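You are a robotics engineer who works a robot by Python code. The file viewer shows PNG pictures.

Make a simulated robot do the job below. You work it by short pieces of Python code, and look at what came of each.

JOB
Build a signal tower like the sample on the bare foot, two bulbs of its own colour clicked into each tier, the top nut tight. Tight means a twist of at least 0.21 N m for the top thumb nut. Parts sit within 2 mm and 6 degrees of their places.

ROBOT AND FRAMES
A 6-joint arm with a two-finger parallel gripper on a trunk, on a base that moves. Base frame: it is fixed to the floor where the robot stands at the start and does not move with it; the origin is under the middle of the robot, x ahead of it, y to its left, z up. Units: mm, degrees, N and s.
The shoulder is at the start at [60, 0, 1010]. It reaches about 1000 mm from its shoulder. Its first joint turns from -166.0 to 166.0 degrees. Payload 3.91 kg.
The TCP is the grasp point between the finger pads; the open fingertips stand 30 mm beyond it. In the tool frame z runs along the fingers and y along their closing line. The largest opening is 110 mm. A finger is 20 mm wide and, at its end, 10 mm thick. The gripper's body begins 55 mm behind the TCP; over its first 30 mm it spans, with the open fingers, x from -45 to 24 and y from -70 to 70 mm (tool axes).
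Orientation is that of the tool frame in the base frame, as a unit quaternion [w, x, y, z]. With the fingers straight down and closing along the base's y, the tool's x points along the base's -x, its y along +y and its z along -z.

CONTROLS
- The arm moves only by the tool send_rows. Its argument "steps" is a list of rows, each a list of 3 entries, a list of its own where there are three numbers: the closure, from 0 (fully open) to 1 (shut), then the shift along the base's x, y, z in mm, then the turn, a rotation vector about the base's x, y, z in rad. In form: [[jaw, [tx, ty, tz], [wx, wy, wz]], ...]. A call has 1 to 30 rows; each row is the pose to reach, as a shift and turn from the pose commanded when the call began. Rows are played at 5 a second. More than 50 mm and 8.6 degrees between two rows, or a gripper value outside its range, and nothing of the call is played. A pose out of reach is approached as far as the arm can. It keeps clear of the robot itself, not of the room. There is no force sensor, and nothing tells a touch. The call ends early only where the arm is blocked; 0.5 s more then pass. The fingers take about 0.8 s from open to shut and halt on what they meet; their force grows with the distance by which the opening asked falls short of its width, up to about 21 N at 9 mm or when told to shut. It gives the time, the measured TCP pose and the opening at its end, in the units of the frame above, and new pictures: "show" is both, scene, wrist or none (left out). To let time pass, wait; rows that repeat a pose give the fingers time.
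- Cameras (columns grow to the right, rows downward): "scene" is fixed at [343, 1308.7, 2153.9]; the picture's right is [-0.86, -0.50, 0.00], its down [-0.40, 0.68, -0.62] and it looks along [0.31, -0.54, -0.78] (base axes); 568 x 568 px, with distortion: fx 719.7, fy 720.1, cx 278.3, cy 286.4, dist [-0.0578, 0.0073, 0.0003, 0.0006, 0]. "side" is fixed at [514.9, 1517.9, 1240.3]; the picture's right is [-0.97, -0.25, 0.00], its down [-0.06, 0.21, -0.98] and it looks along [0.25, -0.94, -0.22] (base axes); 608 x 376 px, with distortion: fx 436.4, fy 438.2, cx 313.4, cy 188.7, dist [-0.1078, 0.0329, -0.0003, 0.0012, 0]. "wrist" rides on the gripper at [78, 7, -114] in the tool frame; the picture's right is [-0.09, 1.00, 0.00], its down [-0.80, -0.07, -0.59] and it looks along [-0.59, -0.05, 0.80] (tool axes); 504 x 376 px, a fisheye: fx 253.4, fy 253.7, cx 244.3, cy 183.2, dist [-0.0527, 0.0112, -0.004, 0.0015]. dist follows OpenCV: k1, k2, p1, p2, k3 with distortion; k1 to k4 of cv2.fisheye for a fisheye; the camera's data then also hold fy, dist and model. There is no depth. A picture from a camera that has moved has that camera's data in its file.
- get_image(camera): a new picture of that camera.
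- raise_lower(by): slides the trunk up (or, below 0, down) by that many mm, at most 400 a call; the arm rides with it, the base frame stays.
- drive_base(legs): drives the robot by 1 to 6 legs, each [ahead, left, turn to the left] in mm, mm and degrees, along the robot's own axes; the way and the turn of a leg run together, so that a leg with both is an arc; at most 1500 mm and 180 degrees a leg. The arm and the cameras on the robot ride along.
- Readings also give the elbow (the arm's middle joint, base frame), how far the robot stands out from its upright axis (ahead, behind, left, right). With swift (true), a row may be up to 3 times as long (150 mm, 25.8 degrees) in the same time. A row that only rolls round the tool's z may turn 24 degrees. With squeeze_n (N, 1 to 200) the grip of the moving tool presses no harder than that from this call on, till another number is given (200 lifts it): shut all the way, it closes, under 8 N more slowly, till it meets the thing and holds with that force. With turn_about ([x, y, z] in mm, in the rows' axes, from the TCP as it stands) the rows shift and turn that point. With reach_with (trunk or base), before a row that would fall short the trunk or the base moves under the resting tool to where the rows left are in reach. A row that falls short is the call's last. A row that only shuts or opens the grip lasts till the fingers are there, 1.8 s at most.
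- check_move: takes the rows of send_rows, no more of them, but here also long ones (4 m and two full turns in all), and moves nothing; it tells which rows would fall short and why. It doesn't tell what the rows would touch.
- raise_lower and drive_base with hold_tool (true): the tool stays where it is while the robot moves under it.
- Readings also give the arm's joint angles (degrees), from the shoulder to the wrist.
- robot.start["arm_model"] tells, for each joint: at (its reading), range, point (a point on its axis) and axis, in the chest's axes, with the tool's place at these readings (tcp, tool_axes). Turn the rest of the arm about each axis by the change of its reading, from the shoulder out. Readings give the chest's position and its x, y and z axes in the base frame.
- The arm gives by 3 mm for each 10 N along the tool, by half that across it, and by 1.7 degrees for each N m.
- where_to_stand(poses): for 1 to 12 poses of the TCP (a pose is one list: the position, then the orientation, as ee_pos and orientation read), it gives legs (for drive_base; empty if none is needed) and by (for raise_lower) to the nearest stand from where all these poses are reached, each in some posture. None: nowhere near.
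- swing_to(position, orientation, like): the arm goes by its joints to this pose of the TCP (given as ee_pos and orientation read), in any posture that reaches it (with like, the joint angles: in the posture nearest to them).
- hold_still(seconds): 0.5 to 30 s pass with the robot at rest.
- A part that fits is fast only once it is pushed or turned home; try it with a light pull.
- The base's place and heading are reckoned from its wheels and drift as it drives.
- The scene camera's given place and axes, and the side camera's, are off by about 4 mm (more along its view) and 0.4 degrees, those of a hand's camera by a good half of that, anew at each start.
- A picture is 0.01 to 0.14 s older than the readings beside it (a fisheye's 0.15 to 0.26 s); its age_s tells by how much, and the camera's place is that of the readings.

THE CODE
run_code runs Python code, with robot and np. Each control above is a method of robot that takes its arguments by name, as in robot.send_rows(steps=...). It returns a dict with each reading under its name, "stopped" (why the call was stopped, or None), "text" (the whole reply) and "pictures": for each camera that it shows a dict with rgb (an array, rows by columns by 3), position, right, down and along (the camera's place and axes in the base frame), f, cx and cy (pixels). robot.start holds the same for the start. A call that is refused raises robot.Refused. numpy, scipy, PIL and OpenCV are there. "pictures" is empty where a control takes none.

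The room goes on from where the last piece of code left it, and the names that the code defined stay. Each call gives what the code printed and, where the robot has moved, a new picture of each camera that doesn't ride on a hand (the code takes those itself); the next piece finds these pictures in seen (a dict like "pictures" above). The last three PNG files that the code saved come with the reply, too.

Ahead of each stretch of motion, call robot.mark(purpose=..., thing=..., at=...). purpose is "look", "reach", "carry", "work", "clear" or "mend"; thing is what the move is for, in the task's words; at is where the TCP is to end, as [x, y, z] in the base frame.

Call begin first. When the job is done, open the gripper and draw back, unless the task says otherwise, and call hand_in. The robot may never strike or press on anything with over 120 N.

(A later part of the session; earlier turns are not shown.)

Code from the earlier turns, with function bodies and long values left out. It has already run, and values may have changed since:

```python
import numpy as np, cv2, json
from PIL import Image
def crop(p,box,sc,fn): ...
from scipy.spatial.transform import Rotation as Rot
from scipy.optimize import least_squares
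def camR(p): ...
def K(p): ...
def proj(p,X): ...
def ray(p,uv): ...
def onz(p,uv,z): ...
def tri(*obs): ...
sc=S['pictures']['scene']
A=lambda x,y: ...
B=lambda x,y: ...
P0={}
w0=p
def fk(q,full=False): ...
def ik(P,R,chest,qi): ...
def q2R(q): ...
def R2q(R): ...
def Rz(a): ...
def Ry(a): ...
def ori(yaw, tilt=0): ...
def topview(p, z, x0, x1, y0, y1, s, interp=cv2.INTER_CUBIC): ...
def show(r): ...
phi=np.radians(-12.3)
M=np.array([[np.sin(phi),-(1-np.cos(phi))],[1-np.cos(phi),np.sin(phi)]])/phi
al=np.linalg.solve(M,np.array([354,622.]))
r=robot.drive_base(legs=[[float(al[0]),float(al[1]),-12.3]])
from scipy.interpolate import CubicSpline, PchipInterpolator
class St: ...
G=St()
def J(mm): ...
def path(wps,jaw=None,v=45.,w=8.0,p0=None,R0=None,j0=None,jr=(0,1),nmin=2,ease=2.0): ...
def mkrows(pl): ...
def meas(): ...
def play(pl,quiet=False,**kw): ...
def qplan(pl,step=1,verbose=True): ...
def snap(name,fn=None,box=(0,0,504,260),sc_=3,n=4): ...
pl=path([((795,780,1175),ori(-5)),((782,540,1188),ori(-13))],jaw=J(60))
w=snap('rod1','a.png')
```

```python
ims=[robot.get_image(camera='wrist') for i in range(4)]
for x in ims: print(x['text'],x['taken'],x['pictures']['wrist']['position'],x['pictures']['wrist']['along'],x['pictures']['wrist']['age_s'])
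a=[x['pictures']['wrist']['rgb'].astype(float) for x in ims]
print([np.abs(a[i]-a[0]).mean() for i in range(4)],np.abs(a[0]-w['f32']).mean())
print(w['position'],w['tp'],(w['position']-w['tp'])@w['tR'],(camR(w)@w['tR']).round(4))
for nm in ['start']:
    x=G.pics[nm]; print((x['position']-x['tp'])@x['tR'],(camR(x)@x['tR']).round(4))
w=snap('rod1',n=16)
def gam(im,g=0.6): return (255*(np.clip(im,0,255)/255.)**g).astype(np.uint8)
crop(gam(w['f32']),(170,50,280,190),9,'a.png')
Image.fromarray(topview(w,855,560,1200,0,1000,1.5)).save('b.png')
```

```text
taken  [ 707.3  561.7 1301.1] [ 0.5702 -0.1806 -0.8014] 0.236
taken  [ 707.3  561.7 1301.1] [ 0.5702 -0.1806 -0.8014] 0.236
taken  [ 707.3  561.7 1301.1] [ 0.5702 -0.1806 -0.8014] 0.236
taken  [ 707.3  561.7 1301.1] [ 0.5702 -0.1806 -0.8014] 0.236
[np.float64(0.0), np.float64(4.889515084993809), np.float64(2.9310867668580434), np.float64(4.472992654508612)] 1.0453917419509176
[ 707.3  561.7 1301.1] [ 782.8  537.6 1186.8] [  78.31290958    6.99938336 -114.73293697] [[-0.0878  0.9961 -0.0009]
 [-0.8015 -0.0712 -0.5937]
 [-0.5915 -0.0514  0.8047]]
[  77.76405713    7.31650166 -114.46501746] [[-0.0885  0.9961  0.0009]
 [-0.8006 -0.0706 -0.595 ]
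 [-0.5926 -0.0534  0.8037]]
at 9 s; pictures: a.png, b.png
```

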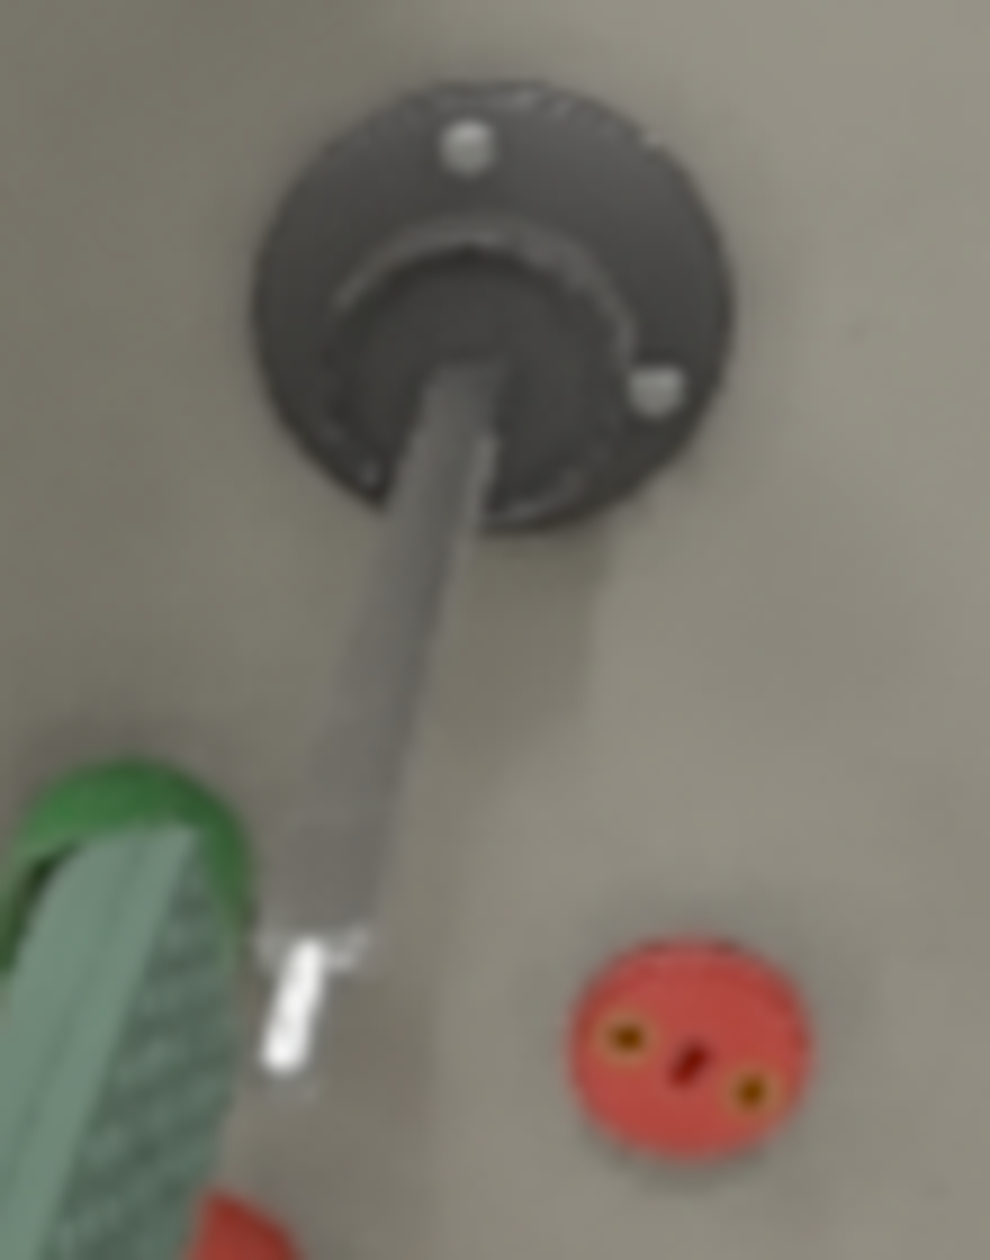

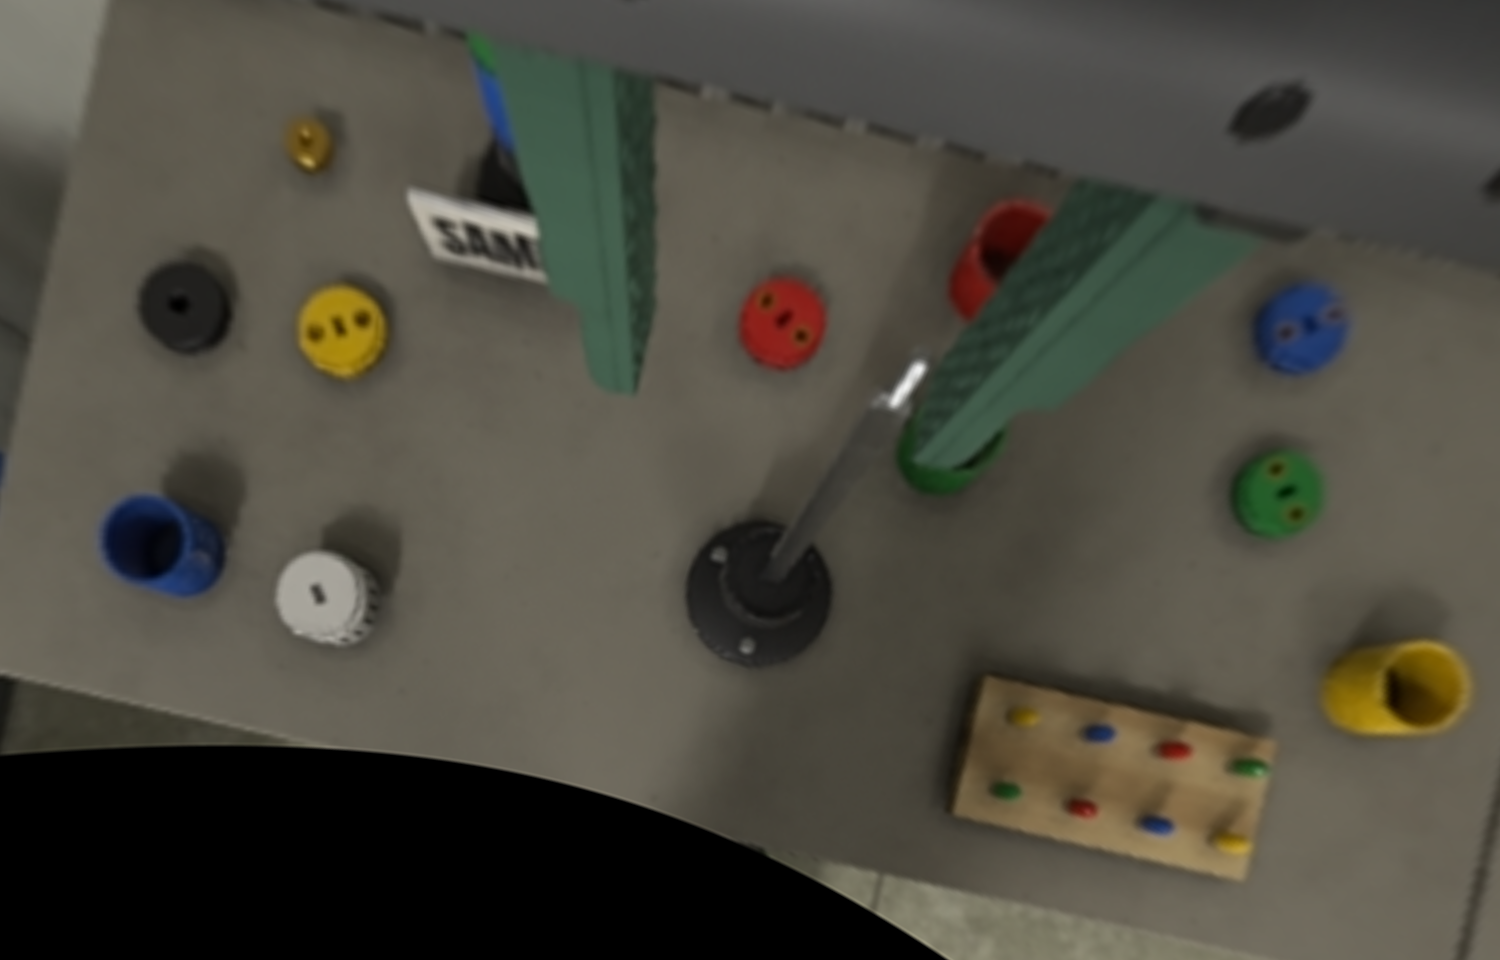

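```python
w=G.pics['rod1']; C=lambda x,y,s=3,o=(0,0):np.array([o[0]+x/s-.5,o[1]+y/s-.5])
obs={'y1':(372,245),'b1':(312,263),'r1':(255,280),'g1':(205,298),'g2':(359,173),'r2':(294,193),'b2':(238,214),'y2':(189,235),
'bdisc':(354,606),'gdisc':(296,505),'rdisc':(740,504),'ydisc':(1132,397),'cap':(1244,386),'buzzer':(1123,151),'nut':(1157,522),'blens':(1256,192),'ylens':(160,408),'bolt2':(666,199),'bolt1':(729,280),'rodtip':(604,506)}
P1={}
for k,uv in obs.items():
    P1[k]=onz(w,C(*uv),P0[k][2]); print(k,P1[k].round(1),(P1[k]-P0[k]).round(1))
b=P1['b1']
pl=path([((745,400,1135),ori(-25)),((b[0]+2,b[1]+8,1010),ori(-38)),((b[0],b[1],945),ori(-40))],jaw=J(32))
qplan(pl); play(pl); w=snap('b1a','a.png',n=8); crop(w,(180,80,310,200),8,'b.png')
```

```text
y1 [720.6 325.6 872.3] [ -7.8 -21.5   0. ]
b1 [710.8 279.9 873.3] [ -6.8 -19.5  -0. ]
r1 [699.  231.  872.9] [ -7.8 -20.5   0. ]
g1 [688.3 183.2 874.3] [ -7.3 -21.    0. ]
g2 [674.  338.2 872.7] [ -4.8 -21.3   0. ]
r2 [662.1 290.1 873.6] [ -6.2 -20.9   0. ]
b2 [651.2 242.1 873.3] [ -7.1 -20.6   0. ]
y2 [640.9 194.9 873.9] [ -6.2 -19.4   0. ]
bdisc [980.6 128.1 852.4] [-14.7 -20.5   0. ]
gdisc [871.6 142.3 855.9] [ -8.5 -24.7   0. ]
rdisc [987.9 477.2 853.1] [ -7.  -22.9   0. ]
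ydisc [982.2 773.9 854.9] [ -3.9 -25.5  -0. ]
cap [998.4 882.8 851. ] [ -5.8 -23.1   0. ]
buzzer [799.3 778.3 874. ] [ -3. -25.   0.]
nut [1103.4  796.4  854.6] [ -9.9 -22.3   0. ]
blens [836.3 882.  875.9] [  0.  -28.6   0. ]
ylens [738.8  84.8 877.3] [-11.2 -13.9   0. ]
bolt2 [769.5 501.6 853.5] [ -5.2 -23.4   0. ]
bolt1 [830.5 520.4 853.5] [ -5.8 -24.7   0. ]
rodtip [ 801.3  495.6 1133.8] [ -8.2 -21.7   0. ]
n 11 qmin [-11.  11.   0.  94.  -0.  40.   0.   0.] qmax [25.7 40.8  0.  99.3 -0.1 75.1 12.6  0. ] end [26. 41.  0. 99. -0. 40.  2.  0.] dq [6. 5. 0. 1. 0. 6. 3. 0.]
t 12.3 stop None pos [710.1 279.  946. ] err [-0.7 -0.9  1. ] rot [ 0.24 -0.33  0.12] open 32.0 q [26.1, 40.5, 0.0, 99.2, 0.4, 40.0, 0.7] chest [353.2, 616.8, 1100.2]
at 12 s; pictures: scene, side, a.png, b.png
```

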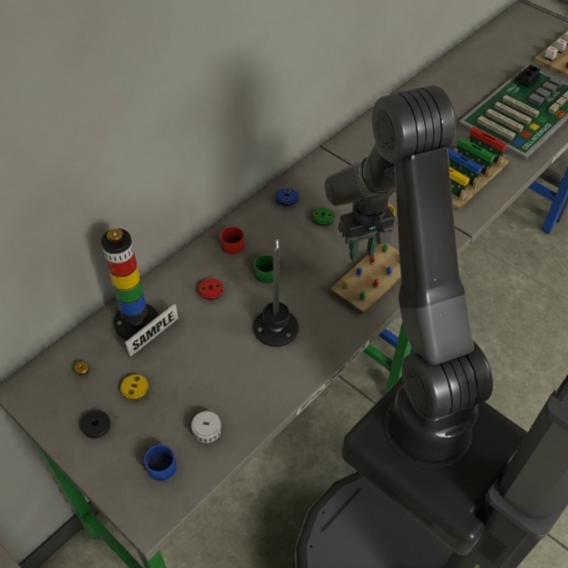

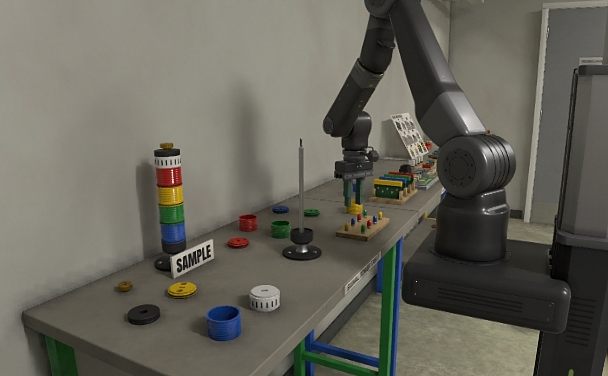

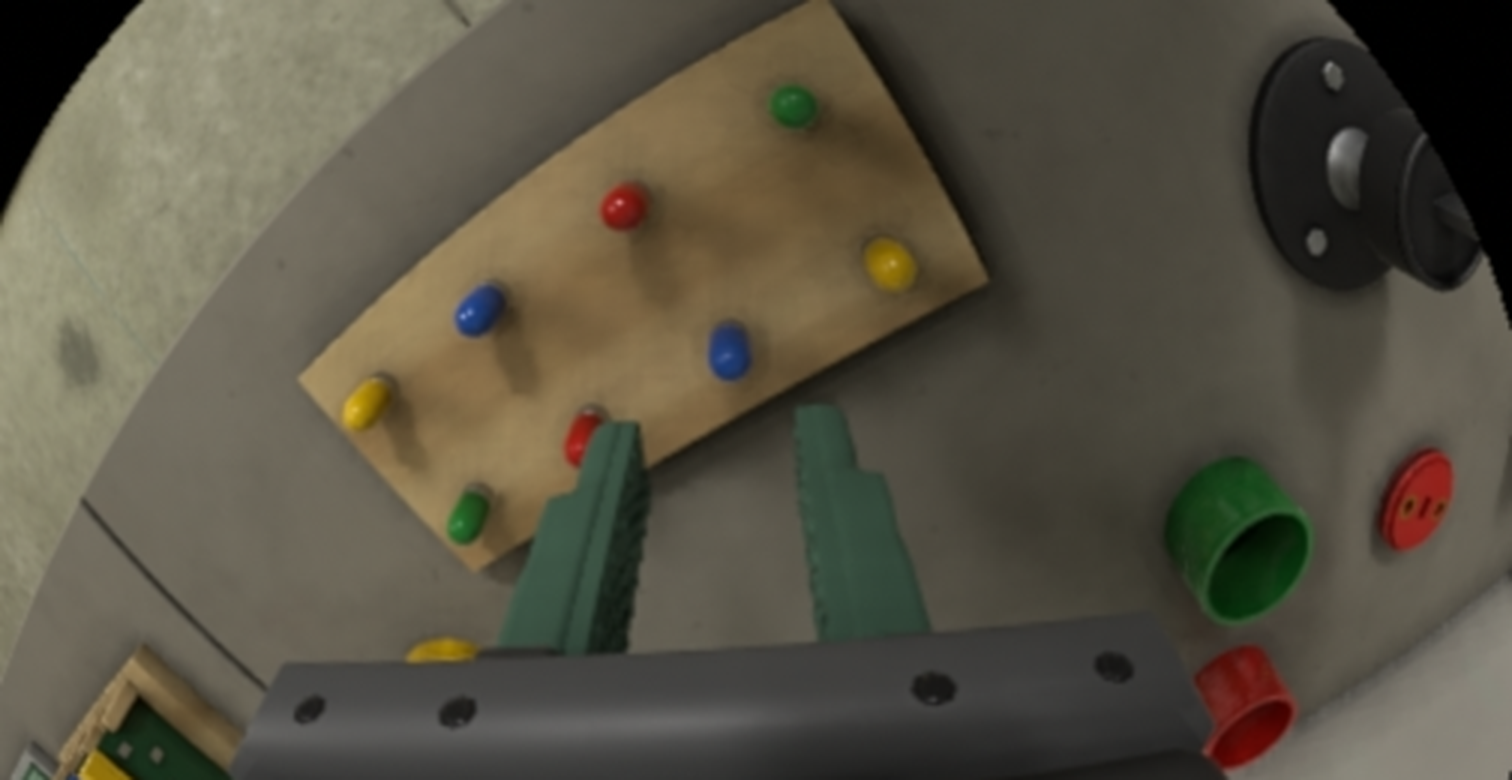

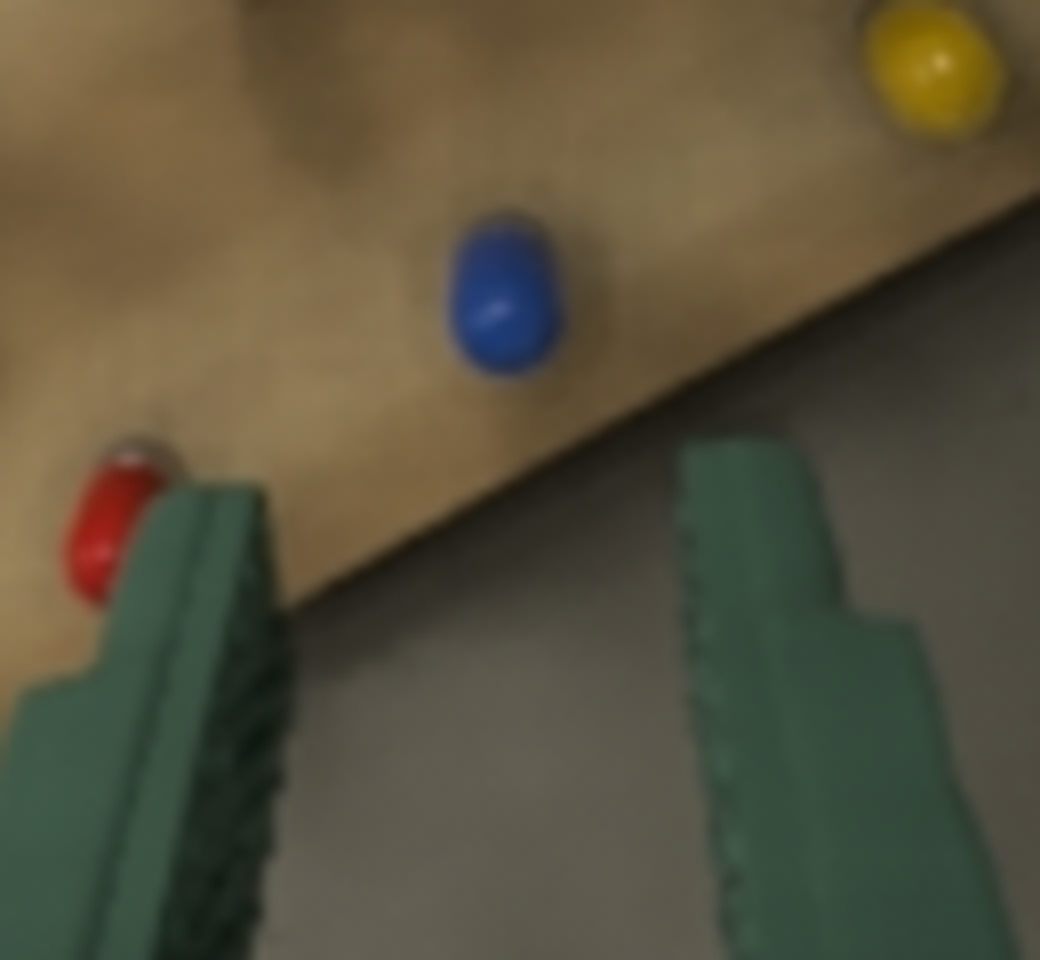

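```python
from scipy.ndimage import map_coordinates, gaussian_filter
# camera in tool frame, nominal
cs=[((x['position']-x['tp'])@x['tR'],camR(x)@x['tR']) for x in G.pics.values()]
for c in cs: print(c[0].round(2),Rot.from_matrix(c[1]@cs[0][1].T).as_rotvec(degrees=True).round(2))
CT=np.mean([c[0] for c in cs],0); CR=Rot.from_matrix([c[1] for c in cs]).mean().as_matrix()
def toolcam(ct=None,cr=None):
    ct=CT if ct is None else ct; cr=CR if cr is None else cr
    d={k:w[k] for k in('f','fy','cx','cy','dist','model')}; d.update(position=ct,right=cr[0],down=cr[1],along=cr[2]); return d
tc=toolcam()
def overlay(pic,box,s,curves=(),pts=(),fn=None,g=1.0):
    im=gam(pic['f32'] if 'f32' in pic else pic['rgb'],g)[box[1]:box[3],box[0]:box[2]]
    im=cv2.resize(im,None,fx=s,fy=s,interpolation=cv2.INTER_CUBIC); im=np.ascontiguousarray(im)
    T=lambda uv:((np.atleast_2d(uv)-[box[0],box[1]]+.5)*s-.5)
    cols=[(255,255,0),(0,255,255),(255,0,255),(255,128,0),(255,255,255),(0,255,0)]
    for i,c in enumerate(curves): cv2.polylines(im,[(T(c)*16).astype(np.int32)],False,cols[i%6],1,cv2.LINE_AA,4)
    for i,c in enumerate(pts):
        for u in T(c): cv2.circle(im,(int(u[0]*16),int(u[1]*16)),24,cols[i%6],-1,cv2.LINE_AA,4)
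    if fn: Image.fromarray(im).save(fn)
    return im
def fingers(o,cam=None):
    cam=cam or toolcam(); out=[]
    for s in(-1,1):
        out.append(proj(cam,[[10,s*o/2,-30],[10,s*o/2,0],[10,s*o/2,30],[-10,s*o/2,30],[-10,s*o/2,0],[-10,s*o/2,-30]]))
        out.append(proj(cam,[[10,s*o/2,30],[10,s*(o/2+10),30],[10,s*(o/2+10),0]]))
    return out
ims=[overlay(G.pics[k],(120,115,380,225),5,fingers(G.pics[k]['open']),g=.7) for k in('start','rod1','b1a')]
Image.fromarray(np.vstack(ims)).save('a.png')
ob2={'y1':(890,264),'b1':(729,352),'g1':(467,517),'g2':(793,106),'r2':(623,207),'b2':(479,311),'y2':(366,404),'bolt2':(1333,75),'bolt1':(1317,242),'rdisc':(1425,508)}
for k in ob2:
    X,e=tri((G.pics['rod1'],C(*obs[k])),(G.pics['b1a'],C(*ob2[k]))); print(k,X.round(1),np.round(e,2),(X-P0[k]).round(1))
```

```text
[  77.76    7.32 -114.47] [0. 0. 0.]
[  78.31    7.   -114.73] [-0.09 -0.11 -0.03]
[  76.99    7.72 -114.38] [0.02 0.11 0.06]
y1 [719.2 327.4 873.8] [0.84 2.04] [ -9.2 -19.7   1.5]
b1 [709.5 279.1 870. ] [0.9  2.14] [ -8.1 -20.3  -3.3]
g1 [687.4 181.1 869.1] [0.98 2.16] [ -8.2 -23.1  -5.3]
g2 [672.6 338.2 871.9] [0.7 1.8] [ -6.1 -21.2  -0.8]
r2 [661.2 291.2 874.7] [0.52 1.34] [ -7.  -19.8   1.2]
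b2 [650.9 246.5 878.5] [0.53 1.33] [ -7.4 -16.3   5.1]
y2 [641.  204.  883.3] [0.78 1.86] [ -6.1 -10.3   9.4]
bolt2 [767.9 502.3 853.6] [0.92 1.64] [ -6.8 -22.7   0.1]
bolt1 [858.5 508.4 781.5] [4.32 6.6 ] [ 22.2 -36.7 -72. ]
rdisc [982.9 479.8 857.6] [1.17 1.67] [-12.  -20.3   4.5]
at 12 s; pictures: a.png
```

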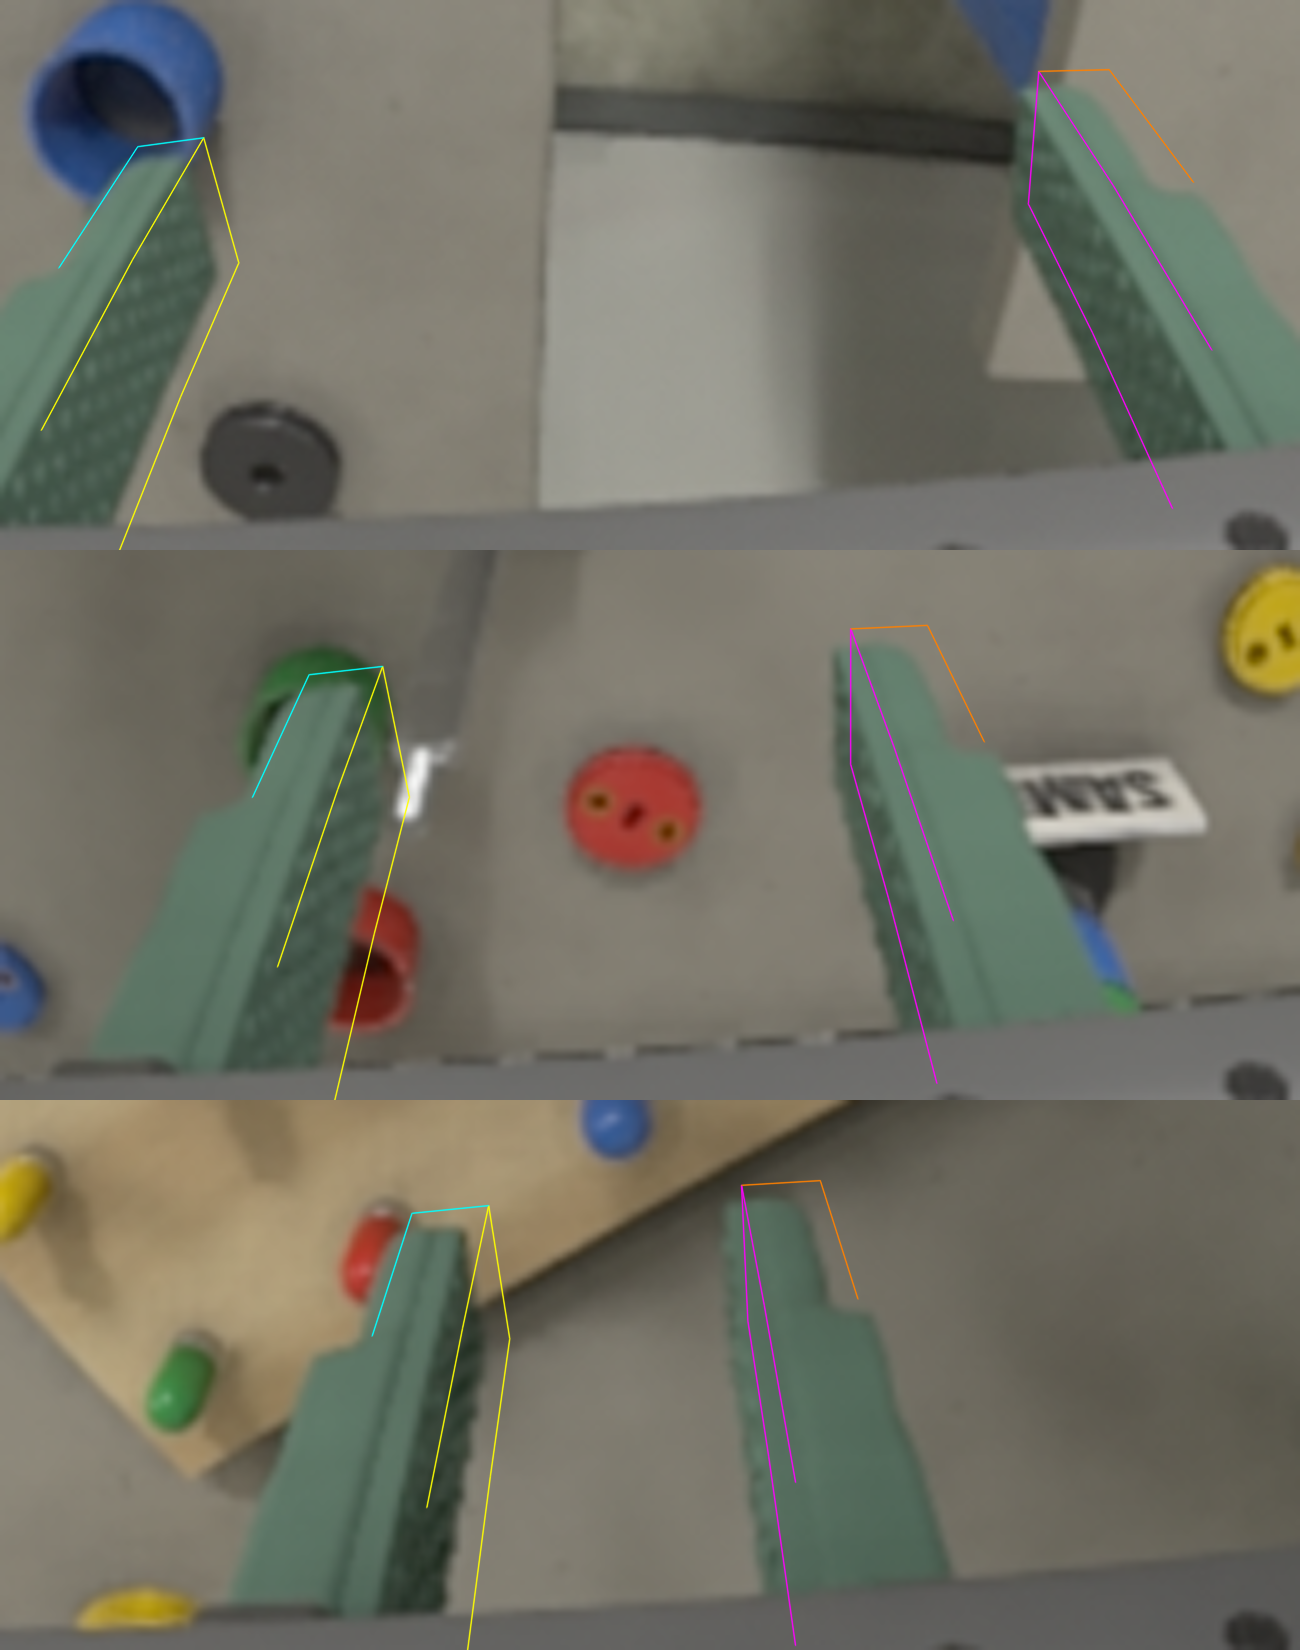

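```python
from scipy.ndimage import spline_filter
def spl(pic):
    if 'spl' not in pic: pic['spl']=[spline_filter(pic['f32'][...,c].astype(float),3) for c in range(3)]
    return pic['spl']
def samp(pic,uv):
    return np.stack([map_coordinates(s,[uv[...,1],uv[...,0]],order=3,prefilter=False,mode='nearest') for s in spl(pic)],-1)
def edges(pic,pts,nrm,R=3.,cdir=None,sig=None):
    """offset along nrm of the strongest edge; cdir: colour direction that must rise along nrm"""
    t=np.arange(-R-1.5,R+1.51,.125); uv=pts[:,None,:]+nrm[:,None,:]*t[None,:,None]
    I=samp(pic,uv); g=np.gradient(I,t,axis=1)
    m=np.linalg.norm(g,axis=2) if cdir is None else g@(np.array(cdir,float)/np.linalg.norm(cdir))
    wgt=np.where(np.abs(t)<=R,np.exp(-t**2/(2*(sig or R)**2)),0)
    ismax=np.zeros_like(m,bool); ismax[:,1:-1]=(m[:,1:-1]>=m[:,:-2])&(m[:,1:-1]>=m[:,2:])
    k=np.argmax(m*wgt*ismax,1); off=np.zeros(len(pts)); st=np.zeros(len(pts))
    for i,kk in enumerate(k):
        if not ismax[i,kk] or wgt[kk]==0 or m[i,kk]<=0: continue
        th=.7*m[i,kk]; a=kk;b=kk
        while a>0 and m[i,a-1]>th and kk-a<10: a-=1
        while b<len(t)-1 and m[i,b+1]>th and b-kk<10: b+=1
        ww=m[i,a:b+1]-th; off[i]=(ww*t[a:b+1]).sum()/ww.sum(); st[i]=m[i,kk]
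    return off,st
def normals(uv):
    d=np.gradient(uv,axis=0); d/=np.linalg.norm(d,axis=1)[:,None]+1e-12; return np.c_[d[:,1],-d[:,0]]
def capsule(cam,c,r,L,ax=(0,0,1.),n=13,ns=4):
    """silhouette of the top hemisphere (centre c) and the sides down by L -> 3d points"""
    c=np.array(c,float); ax=np.array(ax,float); v=c-cam['position']; D=np.linalg.norm(v); v=v/D
    e1=np.cross(v,ax); e1/=np.linalg.norm(e1); e2=np.cross(e1,v)
    a=np.linspace(0,np.pi,n); rr=r*np.sqrt(1-(r/D)**2)
    top=c-v*r*r/D+rr*(np.cos(a)[:,None]*e1+np.sin(a)[:,None]*e2)
    if ns==0: return top
    ls=np.linspace(L,L/ns,ns)[:,None]
    return np.vstack([top[0]-ax*ls,top,top[-1]-ax*ls[::-1]])
def seg(a,b,n=10,m=.08): t=np.linspace(m,1-m,n)[:,None]; return np.array(a,float)*(1-t)+np.array(b,float)*t
def circ(c,r,a0=0,a1=360,n=48,R=None):
    a=np.radians(np.linspace(a0,a1,n)); P=np.c_[r*np.cos(a),r*np.sin(a),0*a]
    return np.array(c,float)+(P if R is None else P@R.T)
class Fit:
    def __init__(s): s.v={};s.pr={};s.cur=[];s.ext=[];s.fixed=set()
    def var(s,k,v,sig=None):
        s.v[k]=np.atleast_1d(np.array(v,float)).copy()
        if sig is not None: s.pr[k]=(s.v[k].copy(),np.array(sig,float))
    def curve(s,pic,fn,sig=.25,cdir=None,minst=4,R=None,mask=None,name=''): s.cur.append(dict(pic=pic,fn=fn,sig=sig,cdir=cdir,minst=minst,R=R,mask=mask,name=name))
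    def keys(s): return [k for k in s.v if k not in s.fixed]
    def unpack(s,x):
        v=dict(s.v);i=0
        for k in s.keys(): n=len(s.v[k]); v[k]=x[i:i+n]; i+=n
        return v
    def measure(s,R):
        for c in s.cur:
            uv=c['fn'](s.v); n=normals(uv); off,st=edges(c['pic'],uv,n,c['R'] or R,c['cdir'])
            ok=(st>c['minst'])&(uv[:,0]>2)&(uv[:,0]<501)&(uv[:,1]>2)&(uv[:,1]<373)
            if c['mask'] is not None: ok&=c['mask'](uv)
            c.update(q=uv+n*off[:,None],n=n,ok=ok,st=st)
    def res(s,x):
        v=s.unpack(x); out=[]
        for c in s.cur:
            e=(((c['fn'](v)-c['q'])*c['n']).sum(1)/c['sig'])[c['ok']]
            out.append(np.sign(e)*np.sqrt(2*np.log1p(e*e/2)))
        for f in s.ext: out.append(np.atleast_1d(f(v)).ravel())
        for k,(m,sg) in s.pr.items():
            if k not in s.fixed: out.append((v[k]-m)/sg)
        return np.concatenate(out)
    def solve(s,Rs=(4,2.5,1.5),nfev=15):
        for R in Rs:
            s.measure(R); x=np.concatenate([s.v[k] for k in s.keys()])
            r=least_squares(lambda d:s.res(x+d),np.zeros(len(x)),max_nfev=nfev,diff_step=None,x_scale='jac'); s.v=s.unpack(x+r.x)
        s.sd=s.unpack(np.sqrt(np.diag(np.linalg.pinv(r.jac.T@r.jac)))); return s
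    def report(s,keys=None,curves=False):
        for k in keys or s.keys(): print(k,s.v[k].round(2),'+-',s.sd[k].round(2))
        es=[]
        for c in s.cur:
            e=((c['fn'](s.v)-c['q'])*c['n']).sum(1)[c['ok']]; es.append(e)
            if curves and len(e): print('  ',c['name'],len(e),'mean %.2f rms %.2f'%(e.mean(),np.sqrt((e**2).mean())))
        if es: print('median abs px',np.median(np.abs(np.concatenate(es))).round(3))
    def draw(s,pic,box,sc,fn=None,g=.8):
        cs=[c for c in s.cur if c['pic'] is pic]
        return overlay(pic,box,sc,[c['fn'](s.v) for c in cs],[c['q'][c['ok']] for c in cs if 'q' in c and c['ok'].any()],fn,g)
def toolpose(pic):
    # mean of the TCP reading and the pose that the camera's data imply
    R2=camR(pic).T@CR; p2=pic['position']-R2@CT
    return (pic['tp']+p2)/2,Rot.from_matrix([pic['tR'],R2]).mean().as_matrix()
def mkcam(pic,he,d=np.zeros(6)):
    if 'pose' not in pic: pic['pose']=toolpose(pic)
    p,R=pic['pose']; R=Rot.from_rotvec(d[3:],degrees=True).as_matrix()@R; p=p+d[:3]
    cr=CR@Rot.from_rotvec(he[3:],degrees=True).as_matrix().T@R.T
    c={k:pic[k] for k in('f','fy','cx','cy','dist','model')}; c.update(position=p+R@(CT+he[:3]),right=cr[0],down=cr[1],along=cr[2],Rm=cr,tp=p,tR=R); return c
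def camR(p):
    if 'Rm' in p: return p['Rm']
    R=np.array([p['right'],p['down'],p['along']],float)
    U,_,Vt=np.linalg.svd(R); return U@Vt
def tcam(he):
    cr=CR@Rot.from_rotvec(he[3:],degrees=True).as_matrix().T; c=toolcam(CT+he[:3],cr); c['Rm']=cr; return c
PS=[.4,.4,.4,.1,.1,.1]
F=Fit(); F.var('he',[0,0,0,0,0,0],[2.2,2.2,2.2,.25,.25,.25]); F.var('fg',[0,0],[.7,.5]); F.v['he'][:3]=[2.2,2.5,0]
for k in('start','rod1','b1a'):
    pic=G.pics[k]; o=pic['open']
    for sg in(-1,1):
        F.curve(pic,lambda v,o=o,sg=sg:proj(tcam(v['he']),seg([10+v['fg'][1],sg*(o/2+1.5),30],[10+v['fg'][1],sg*(o/2+6),30],4)),sig=.4,name=k+' tip')
        if o>40 or sg<0: F.curve(pic,lambda v,o=o,sg=sg:proj(tcam(v['he']),seg([-10-v['fg'][1],sg*(o/2+v['fg'][0]),28],[-10-v['fg'][1],sg*(o/2+v['fg'][0]),-15],12)),sig=.5,name=k+' back')
        F.curve(pic,lambda v,o=o,sg=sg:proj(tcam(v['he']),seg([9,sg*(o/2+v['fg'][0]),30],[-9,sg*(o/2+v['fg'][0]),30],8)),sig=.5,name=k+' end')
F.solve(); F.report(curves=True)
Image.fromarray(np.vstack([F.draw(G.pics[k],(120,115,380,225),5) for k in('start','rod1','b1a')])).save('a.png')
```

```text
he [ 2.07  1.94 -0.88 -0.24  0.07 -0.26] +- [0.53 0.4  0.51 0.12 0.22 0.1 ]
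fg [ 0.68 -0.35] +- [0.09 0.09]
   start tip 4 mean 0.21 rms 0.28
   start back 12 mean -0.00 rms 0.11
   start end 8 mean -0.02 rms 0.62
   start tip 4 mean 0.06 rms 0.31
   start back 12 mean -0.09 rms 0.12
   start end 8 mean 0.28 rms 0.41
   rod1 tip 4 mean 0.25 rms 0.35
   rod1 back 12 mean -0.05 rms 0.23
   rod1 end 8 mean 0.20 rms 0.94
   rod1 tip 4 mean 0.12 rms 0.17
   rod1 back 12 mean 0.03 rms 0.23
   rod1 end 8 mean -0.14 rms 0.22
   b1a tip 4 mean -0.27 rms 0.30
   b1a back 12 mean -0.07 rms 0.30
   b1a end 8 mean 0.14 rms 0.23
   b1a tip 4 mean -0.06 rms 0.12
   b1a end 8 mean 0.08 rms 0.87
median abs px 0.167
at 12 s; pictures: a.png
```

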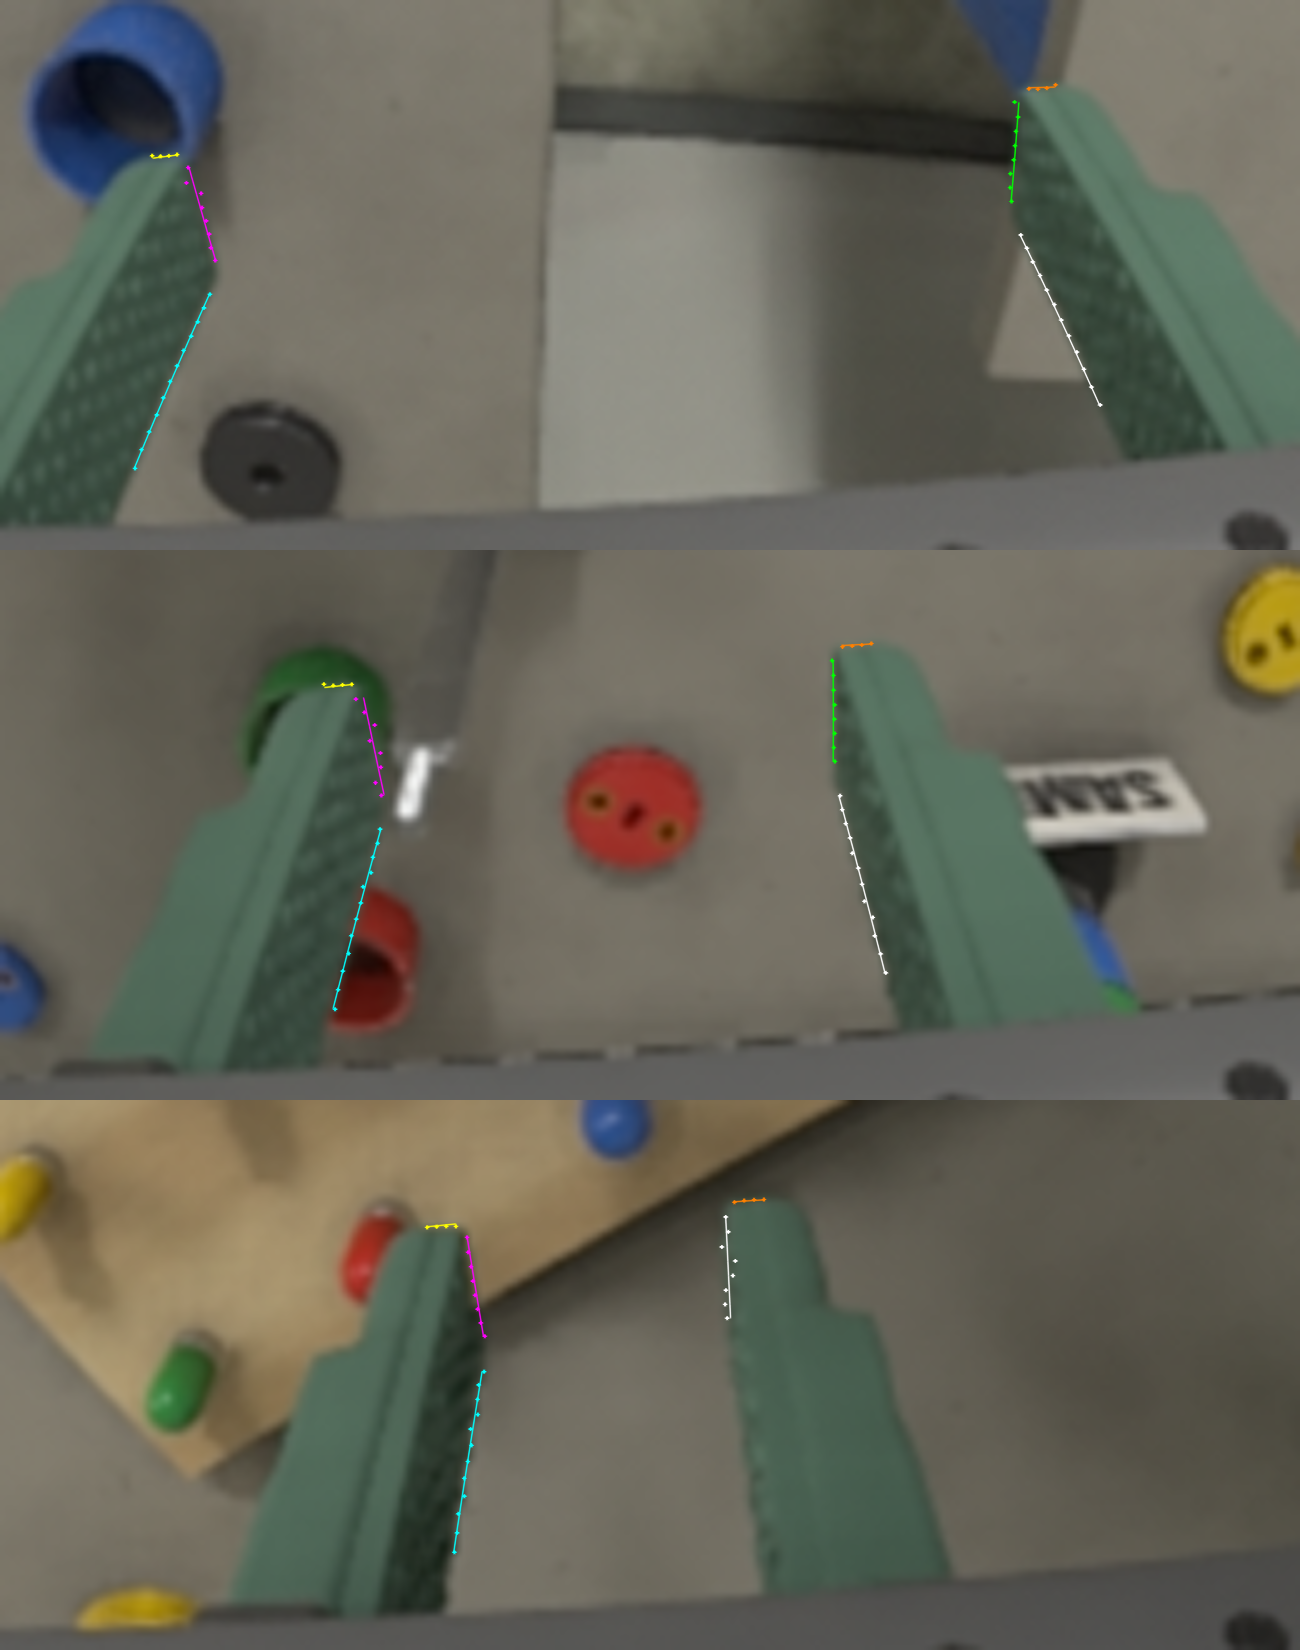

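```python
BN=['y1','b1','r1','g1','g2','r2','b2','y2']
for k in('start','rod1','b1a'): F.var('d_'+k,np.zeros(6),PS)
CAMC={}
def cam(v,k):
    key=(k,v['he'].tobytes(),v['d_'+k].tobytes())
    if key not in CAMC:
        if len(CAMC)>3000: CAMC.clear()
        CAMC[key]=mkcam(G.pics[k],v['he'],v['d_'+k])
    return CAMC[key]
F.var('bulb',[876.,5.2,6.]); F.pr['bulb']=(F.v['bulb'].copy(),np.array([5,1,1.]))
c1=cam(F.v,'b1a'); c0=cam(F.v,'rod1')
for k in BN:
    xy=onz(c1,C(*ob2[k]),872)[:2] if k in ob2 else P1[k][:2]+[0,2]
    F.var(k,xy,[10,10])
    for pk in('rod1','b1a'):
        if pk=='b1a' and k=='r1': 
            F.curve(G.pics[pk],lambda v,k=k,pk=pk:proj(cam(v,pk),capsule(cam(v,pk),[*v[k],v['bulb'][0]],v['bulb'][1],5)),sig=.3,name=k+pk,mask=lambda uv:uv[:,0]<191.5)
        else: F.curve(G.pics[pk],lambda v,k=k,pk=pk:proj(cam(v,pk),capsule(cam(v,pk),[*v[k],v['bulb'][0]],v['bulb'][1],5)),sig=.3,name=k+pk)
for uv in [(988,282),(478,570),(300,380)]: print(onz(c1,C(*uv),855))
for uv in [(421,265),(205,327),(173,211),(397,128)]: print(onz(c0,C(*uv),855))
F.measure(3)
Image.fromarray(np.vstack([F.draw(G.pics['b1a'],(90,0,340,200),5),F.draw(G.pics['rod1'],(40,30,165,120),10)])).save('a.png')
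```

```text
[747.48275032 350.7631658  855.        ]
[705.13456792 159.87431725 855.        ]
[612.80401638 178.82415838 855.        ]
[748.5630796 346.1202183 855.       ]
[707.19205551 156.77605028 855.        ]
[613.81940806 177.61550355 855.        ]
[657.91018536 368.84567305 855.        ]
at 12 s; pictures: a.png
```

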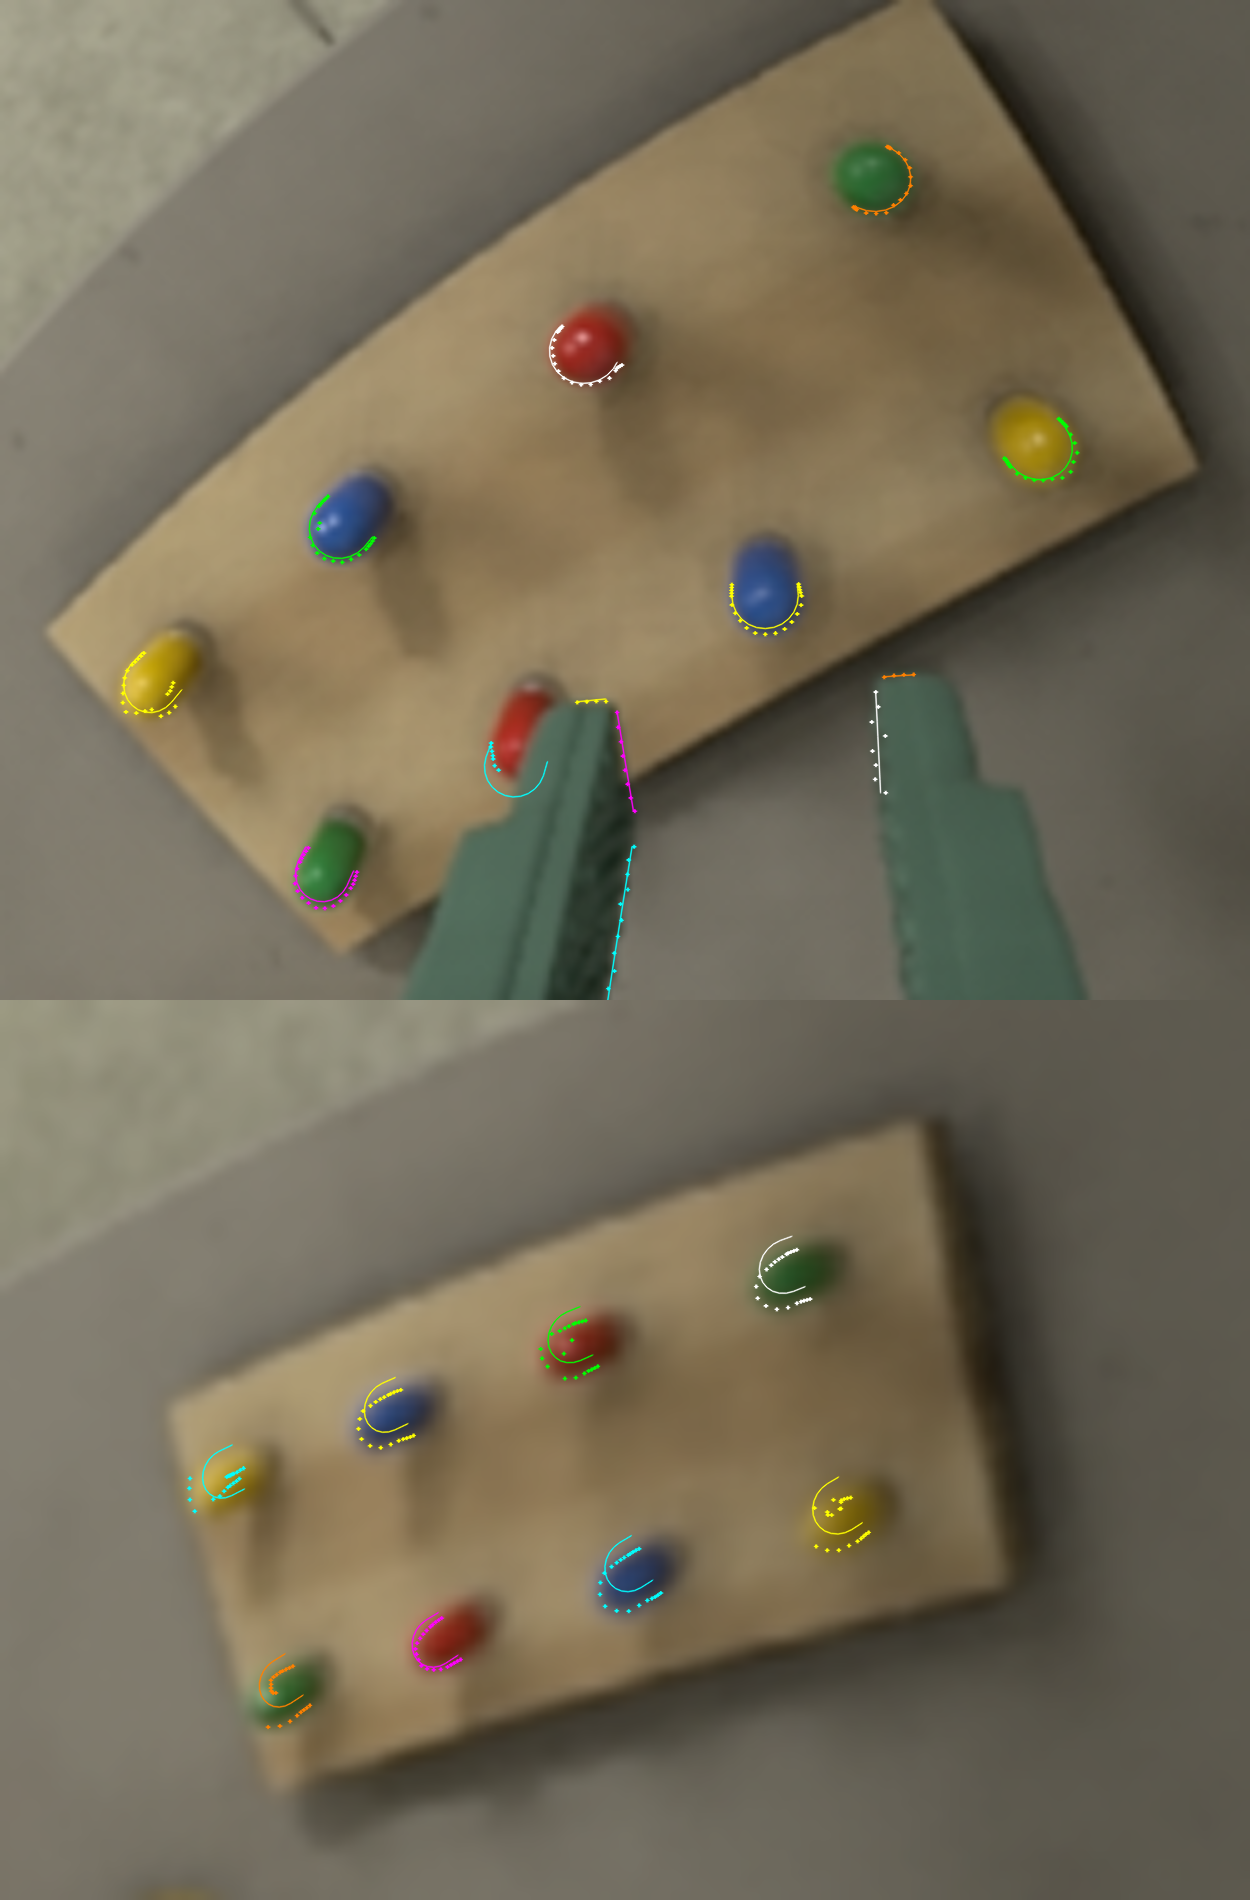

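```python
CD={'b':(-1,-.2,1.2),'r':(1,-1.3,0),'g':(-1,1,0),'y':(.5,.5,-1.4)}
def edges(pic,pts,nrm,R=3.,cdir=None,sig=None):
    t=np.arange(-R-1.5,R+1.51,.125); uv=pts[:,None,:]+nrm[:,None,:]*t[None,:,None]
    I=samp(pic,uv); g=np.gradient(I,t,axis=1)
    if cdir is None: m=np.linalg.norm(g,axis=2)
    else:
        m=g@(np.array(cdir[:3],float)/np.linalg.norm(cdir[:3]))
        if len(cdir)==3: m=np.abs(m)
    wgt=np.where(np.abs(t)<=R,np.exp(-t**2/(2*(sig or R)**2)),0)
    ismax=np.zeros_like(m,bool); ismax[:,1:-1]=(m[:,1:-1]>=m[:,:-2])&(m[:,1:-1]>=m[:,2:])
    k=np.argmax(m*wgt*ismax,1); off=np.zeros(len(pts)); st=np.zeros(len(pts))
    for i,kk in enumerate(k):
        if not ismax[i,kk] or wgt[kk]==0 or m[i,kk]<=0: continue
        th=.7*m[i,kk]; a=kk;b=kk
        while a>0 and m[i,a-1]>th and kk-a<10: a-=1
        while b<len(t)-1 and m[i,b+1]>th and b-kk<10: b+=1
        ww=m[i,a:b+1]-th; off[i]=(ww*t[a:b+1]).sum()/ww.sum(); st[i]=m[i,kk]
    return off,st
for c in F.cur:
    if c['name'][:2] in BN and c['name'][2:] in('rod1','b1a'): c['cdir']=CD[c['name'][0]]; c['sig']=.4
F.var('board',[681.5,263.5,-12.5,855,47.5,98]); 
def boardc(v):
    b=v['board']; return [np.array([b[0],b[1],b[3]])+Rz(b[2])@[sx*b[4],sy*b[5],0] for sx,sy in((1,1),(1,-1),(-1,-1),(-1,1))]
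for pk in('rod1','b1a'):
    for i in range(4):
        if pk=='rod1' and i==3: continue
        mask=(lambda uv:(uv[:,0]>222)|(uv[:,0]<178)) if (pk=='b1a' and i==0) else None
        F.curve(G.pics[pk],lambda v,i=i,pk=pk:proj(cam(v,pk),seg(boardc(v)[i],boardc(v)[(i+1)%4],14)),sig=.35,mask=mask,name='board%d'%i+pk,cdir=(1,.5,-.3))
import time; t0=time.time()
F.solve(Rs=(3,2,1.5)); F.report(); print(time.time()-t0)
Image.fromarray(np.vstack([F.draw(G.pics['b1a'],(90,0,340,200),5),F.draw(G.pics['rod1'],(40,30,165,120),10)])).save('a.png')
```

```text
he [ 1.62  1.75 -1.11 -0.33  0.25 -0.25] +- [0.36 0.31 0.45 0.09 0.13 0.08]
fg [ 0.65 -0.33] +- [0.09 0.09]
d_start [ 0.  0. -0.  0. -0.  0.] +- [0.4 0.4 0.4 0.1 0.1 0.1]
d_rod1 [-0.21  0.2  -0.16  0.16  0.06 -0.01] +- [0.38 0.39 0.39 0.07 0.09 0.07]
d_b1a [ 0.21 -0.2   0.17 -0.07 -0.02 -0.06] +- [0.38 0.38 0.39 0.09 0.09 0.08]
bulb [874.52   5.28   6.  ] +- [0.89 0.04 1.  ]
y1 [719.24 331.86] +- [0.49 0.45]
b1 [708.88 283.6 ] +- [0.48 0.53]
r1 [698.06 235.72] +- [0.5  0.65]
g1 [687.19 187.87] +- [0.51 0.79]
g2 [671.62 342.48] +- [0.46 0.44]
r2 [660.76 294.45] +- [0.46 0.51]
b2 [649.98 246.28] +- [0.47 0.62]
y2 [639.29 198.51] +- [0.5  0.77]
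board [679.84 264.89 -12.57 855.31  47.64  99.07] +- [0.49 0.72 0.13 1.36 0.25 0.59]
median abs px 0.138
11.12439227104187
at 12 s; pictures: a.png
```

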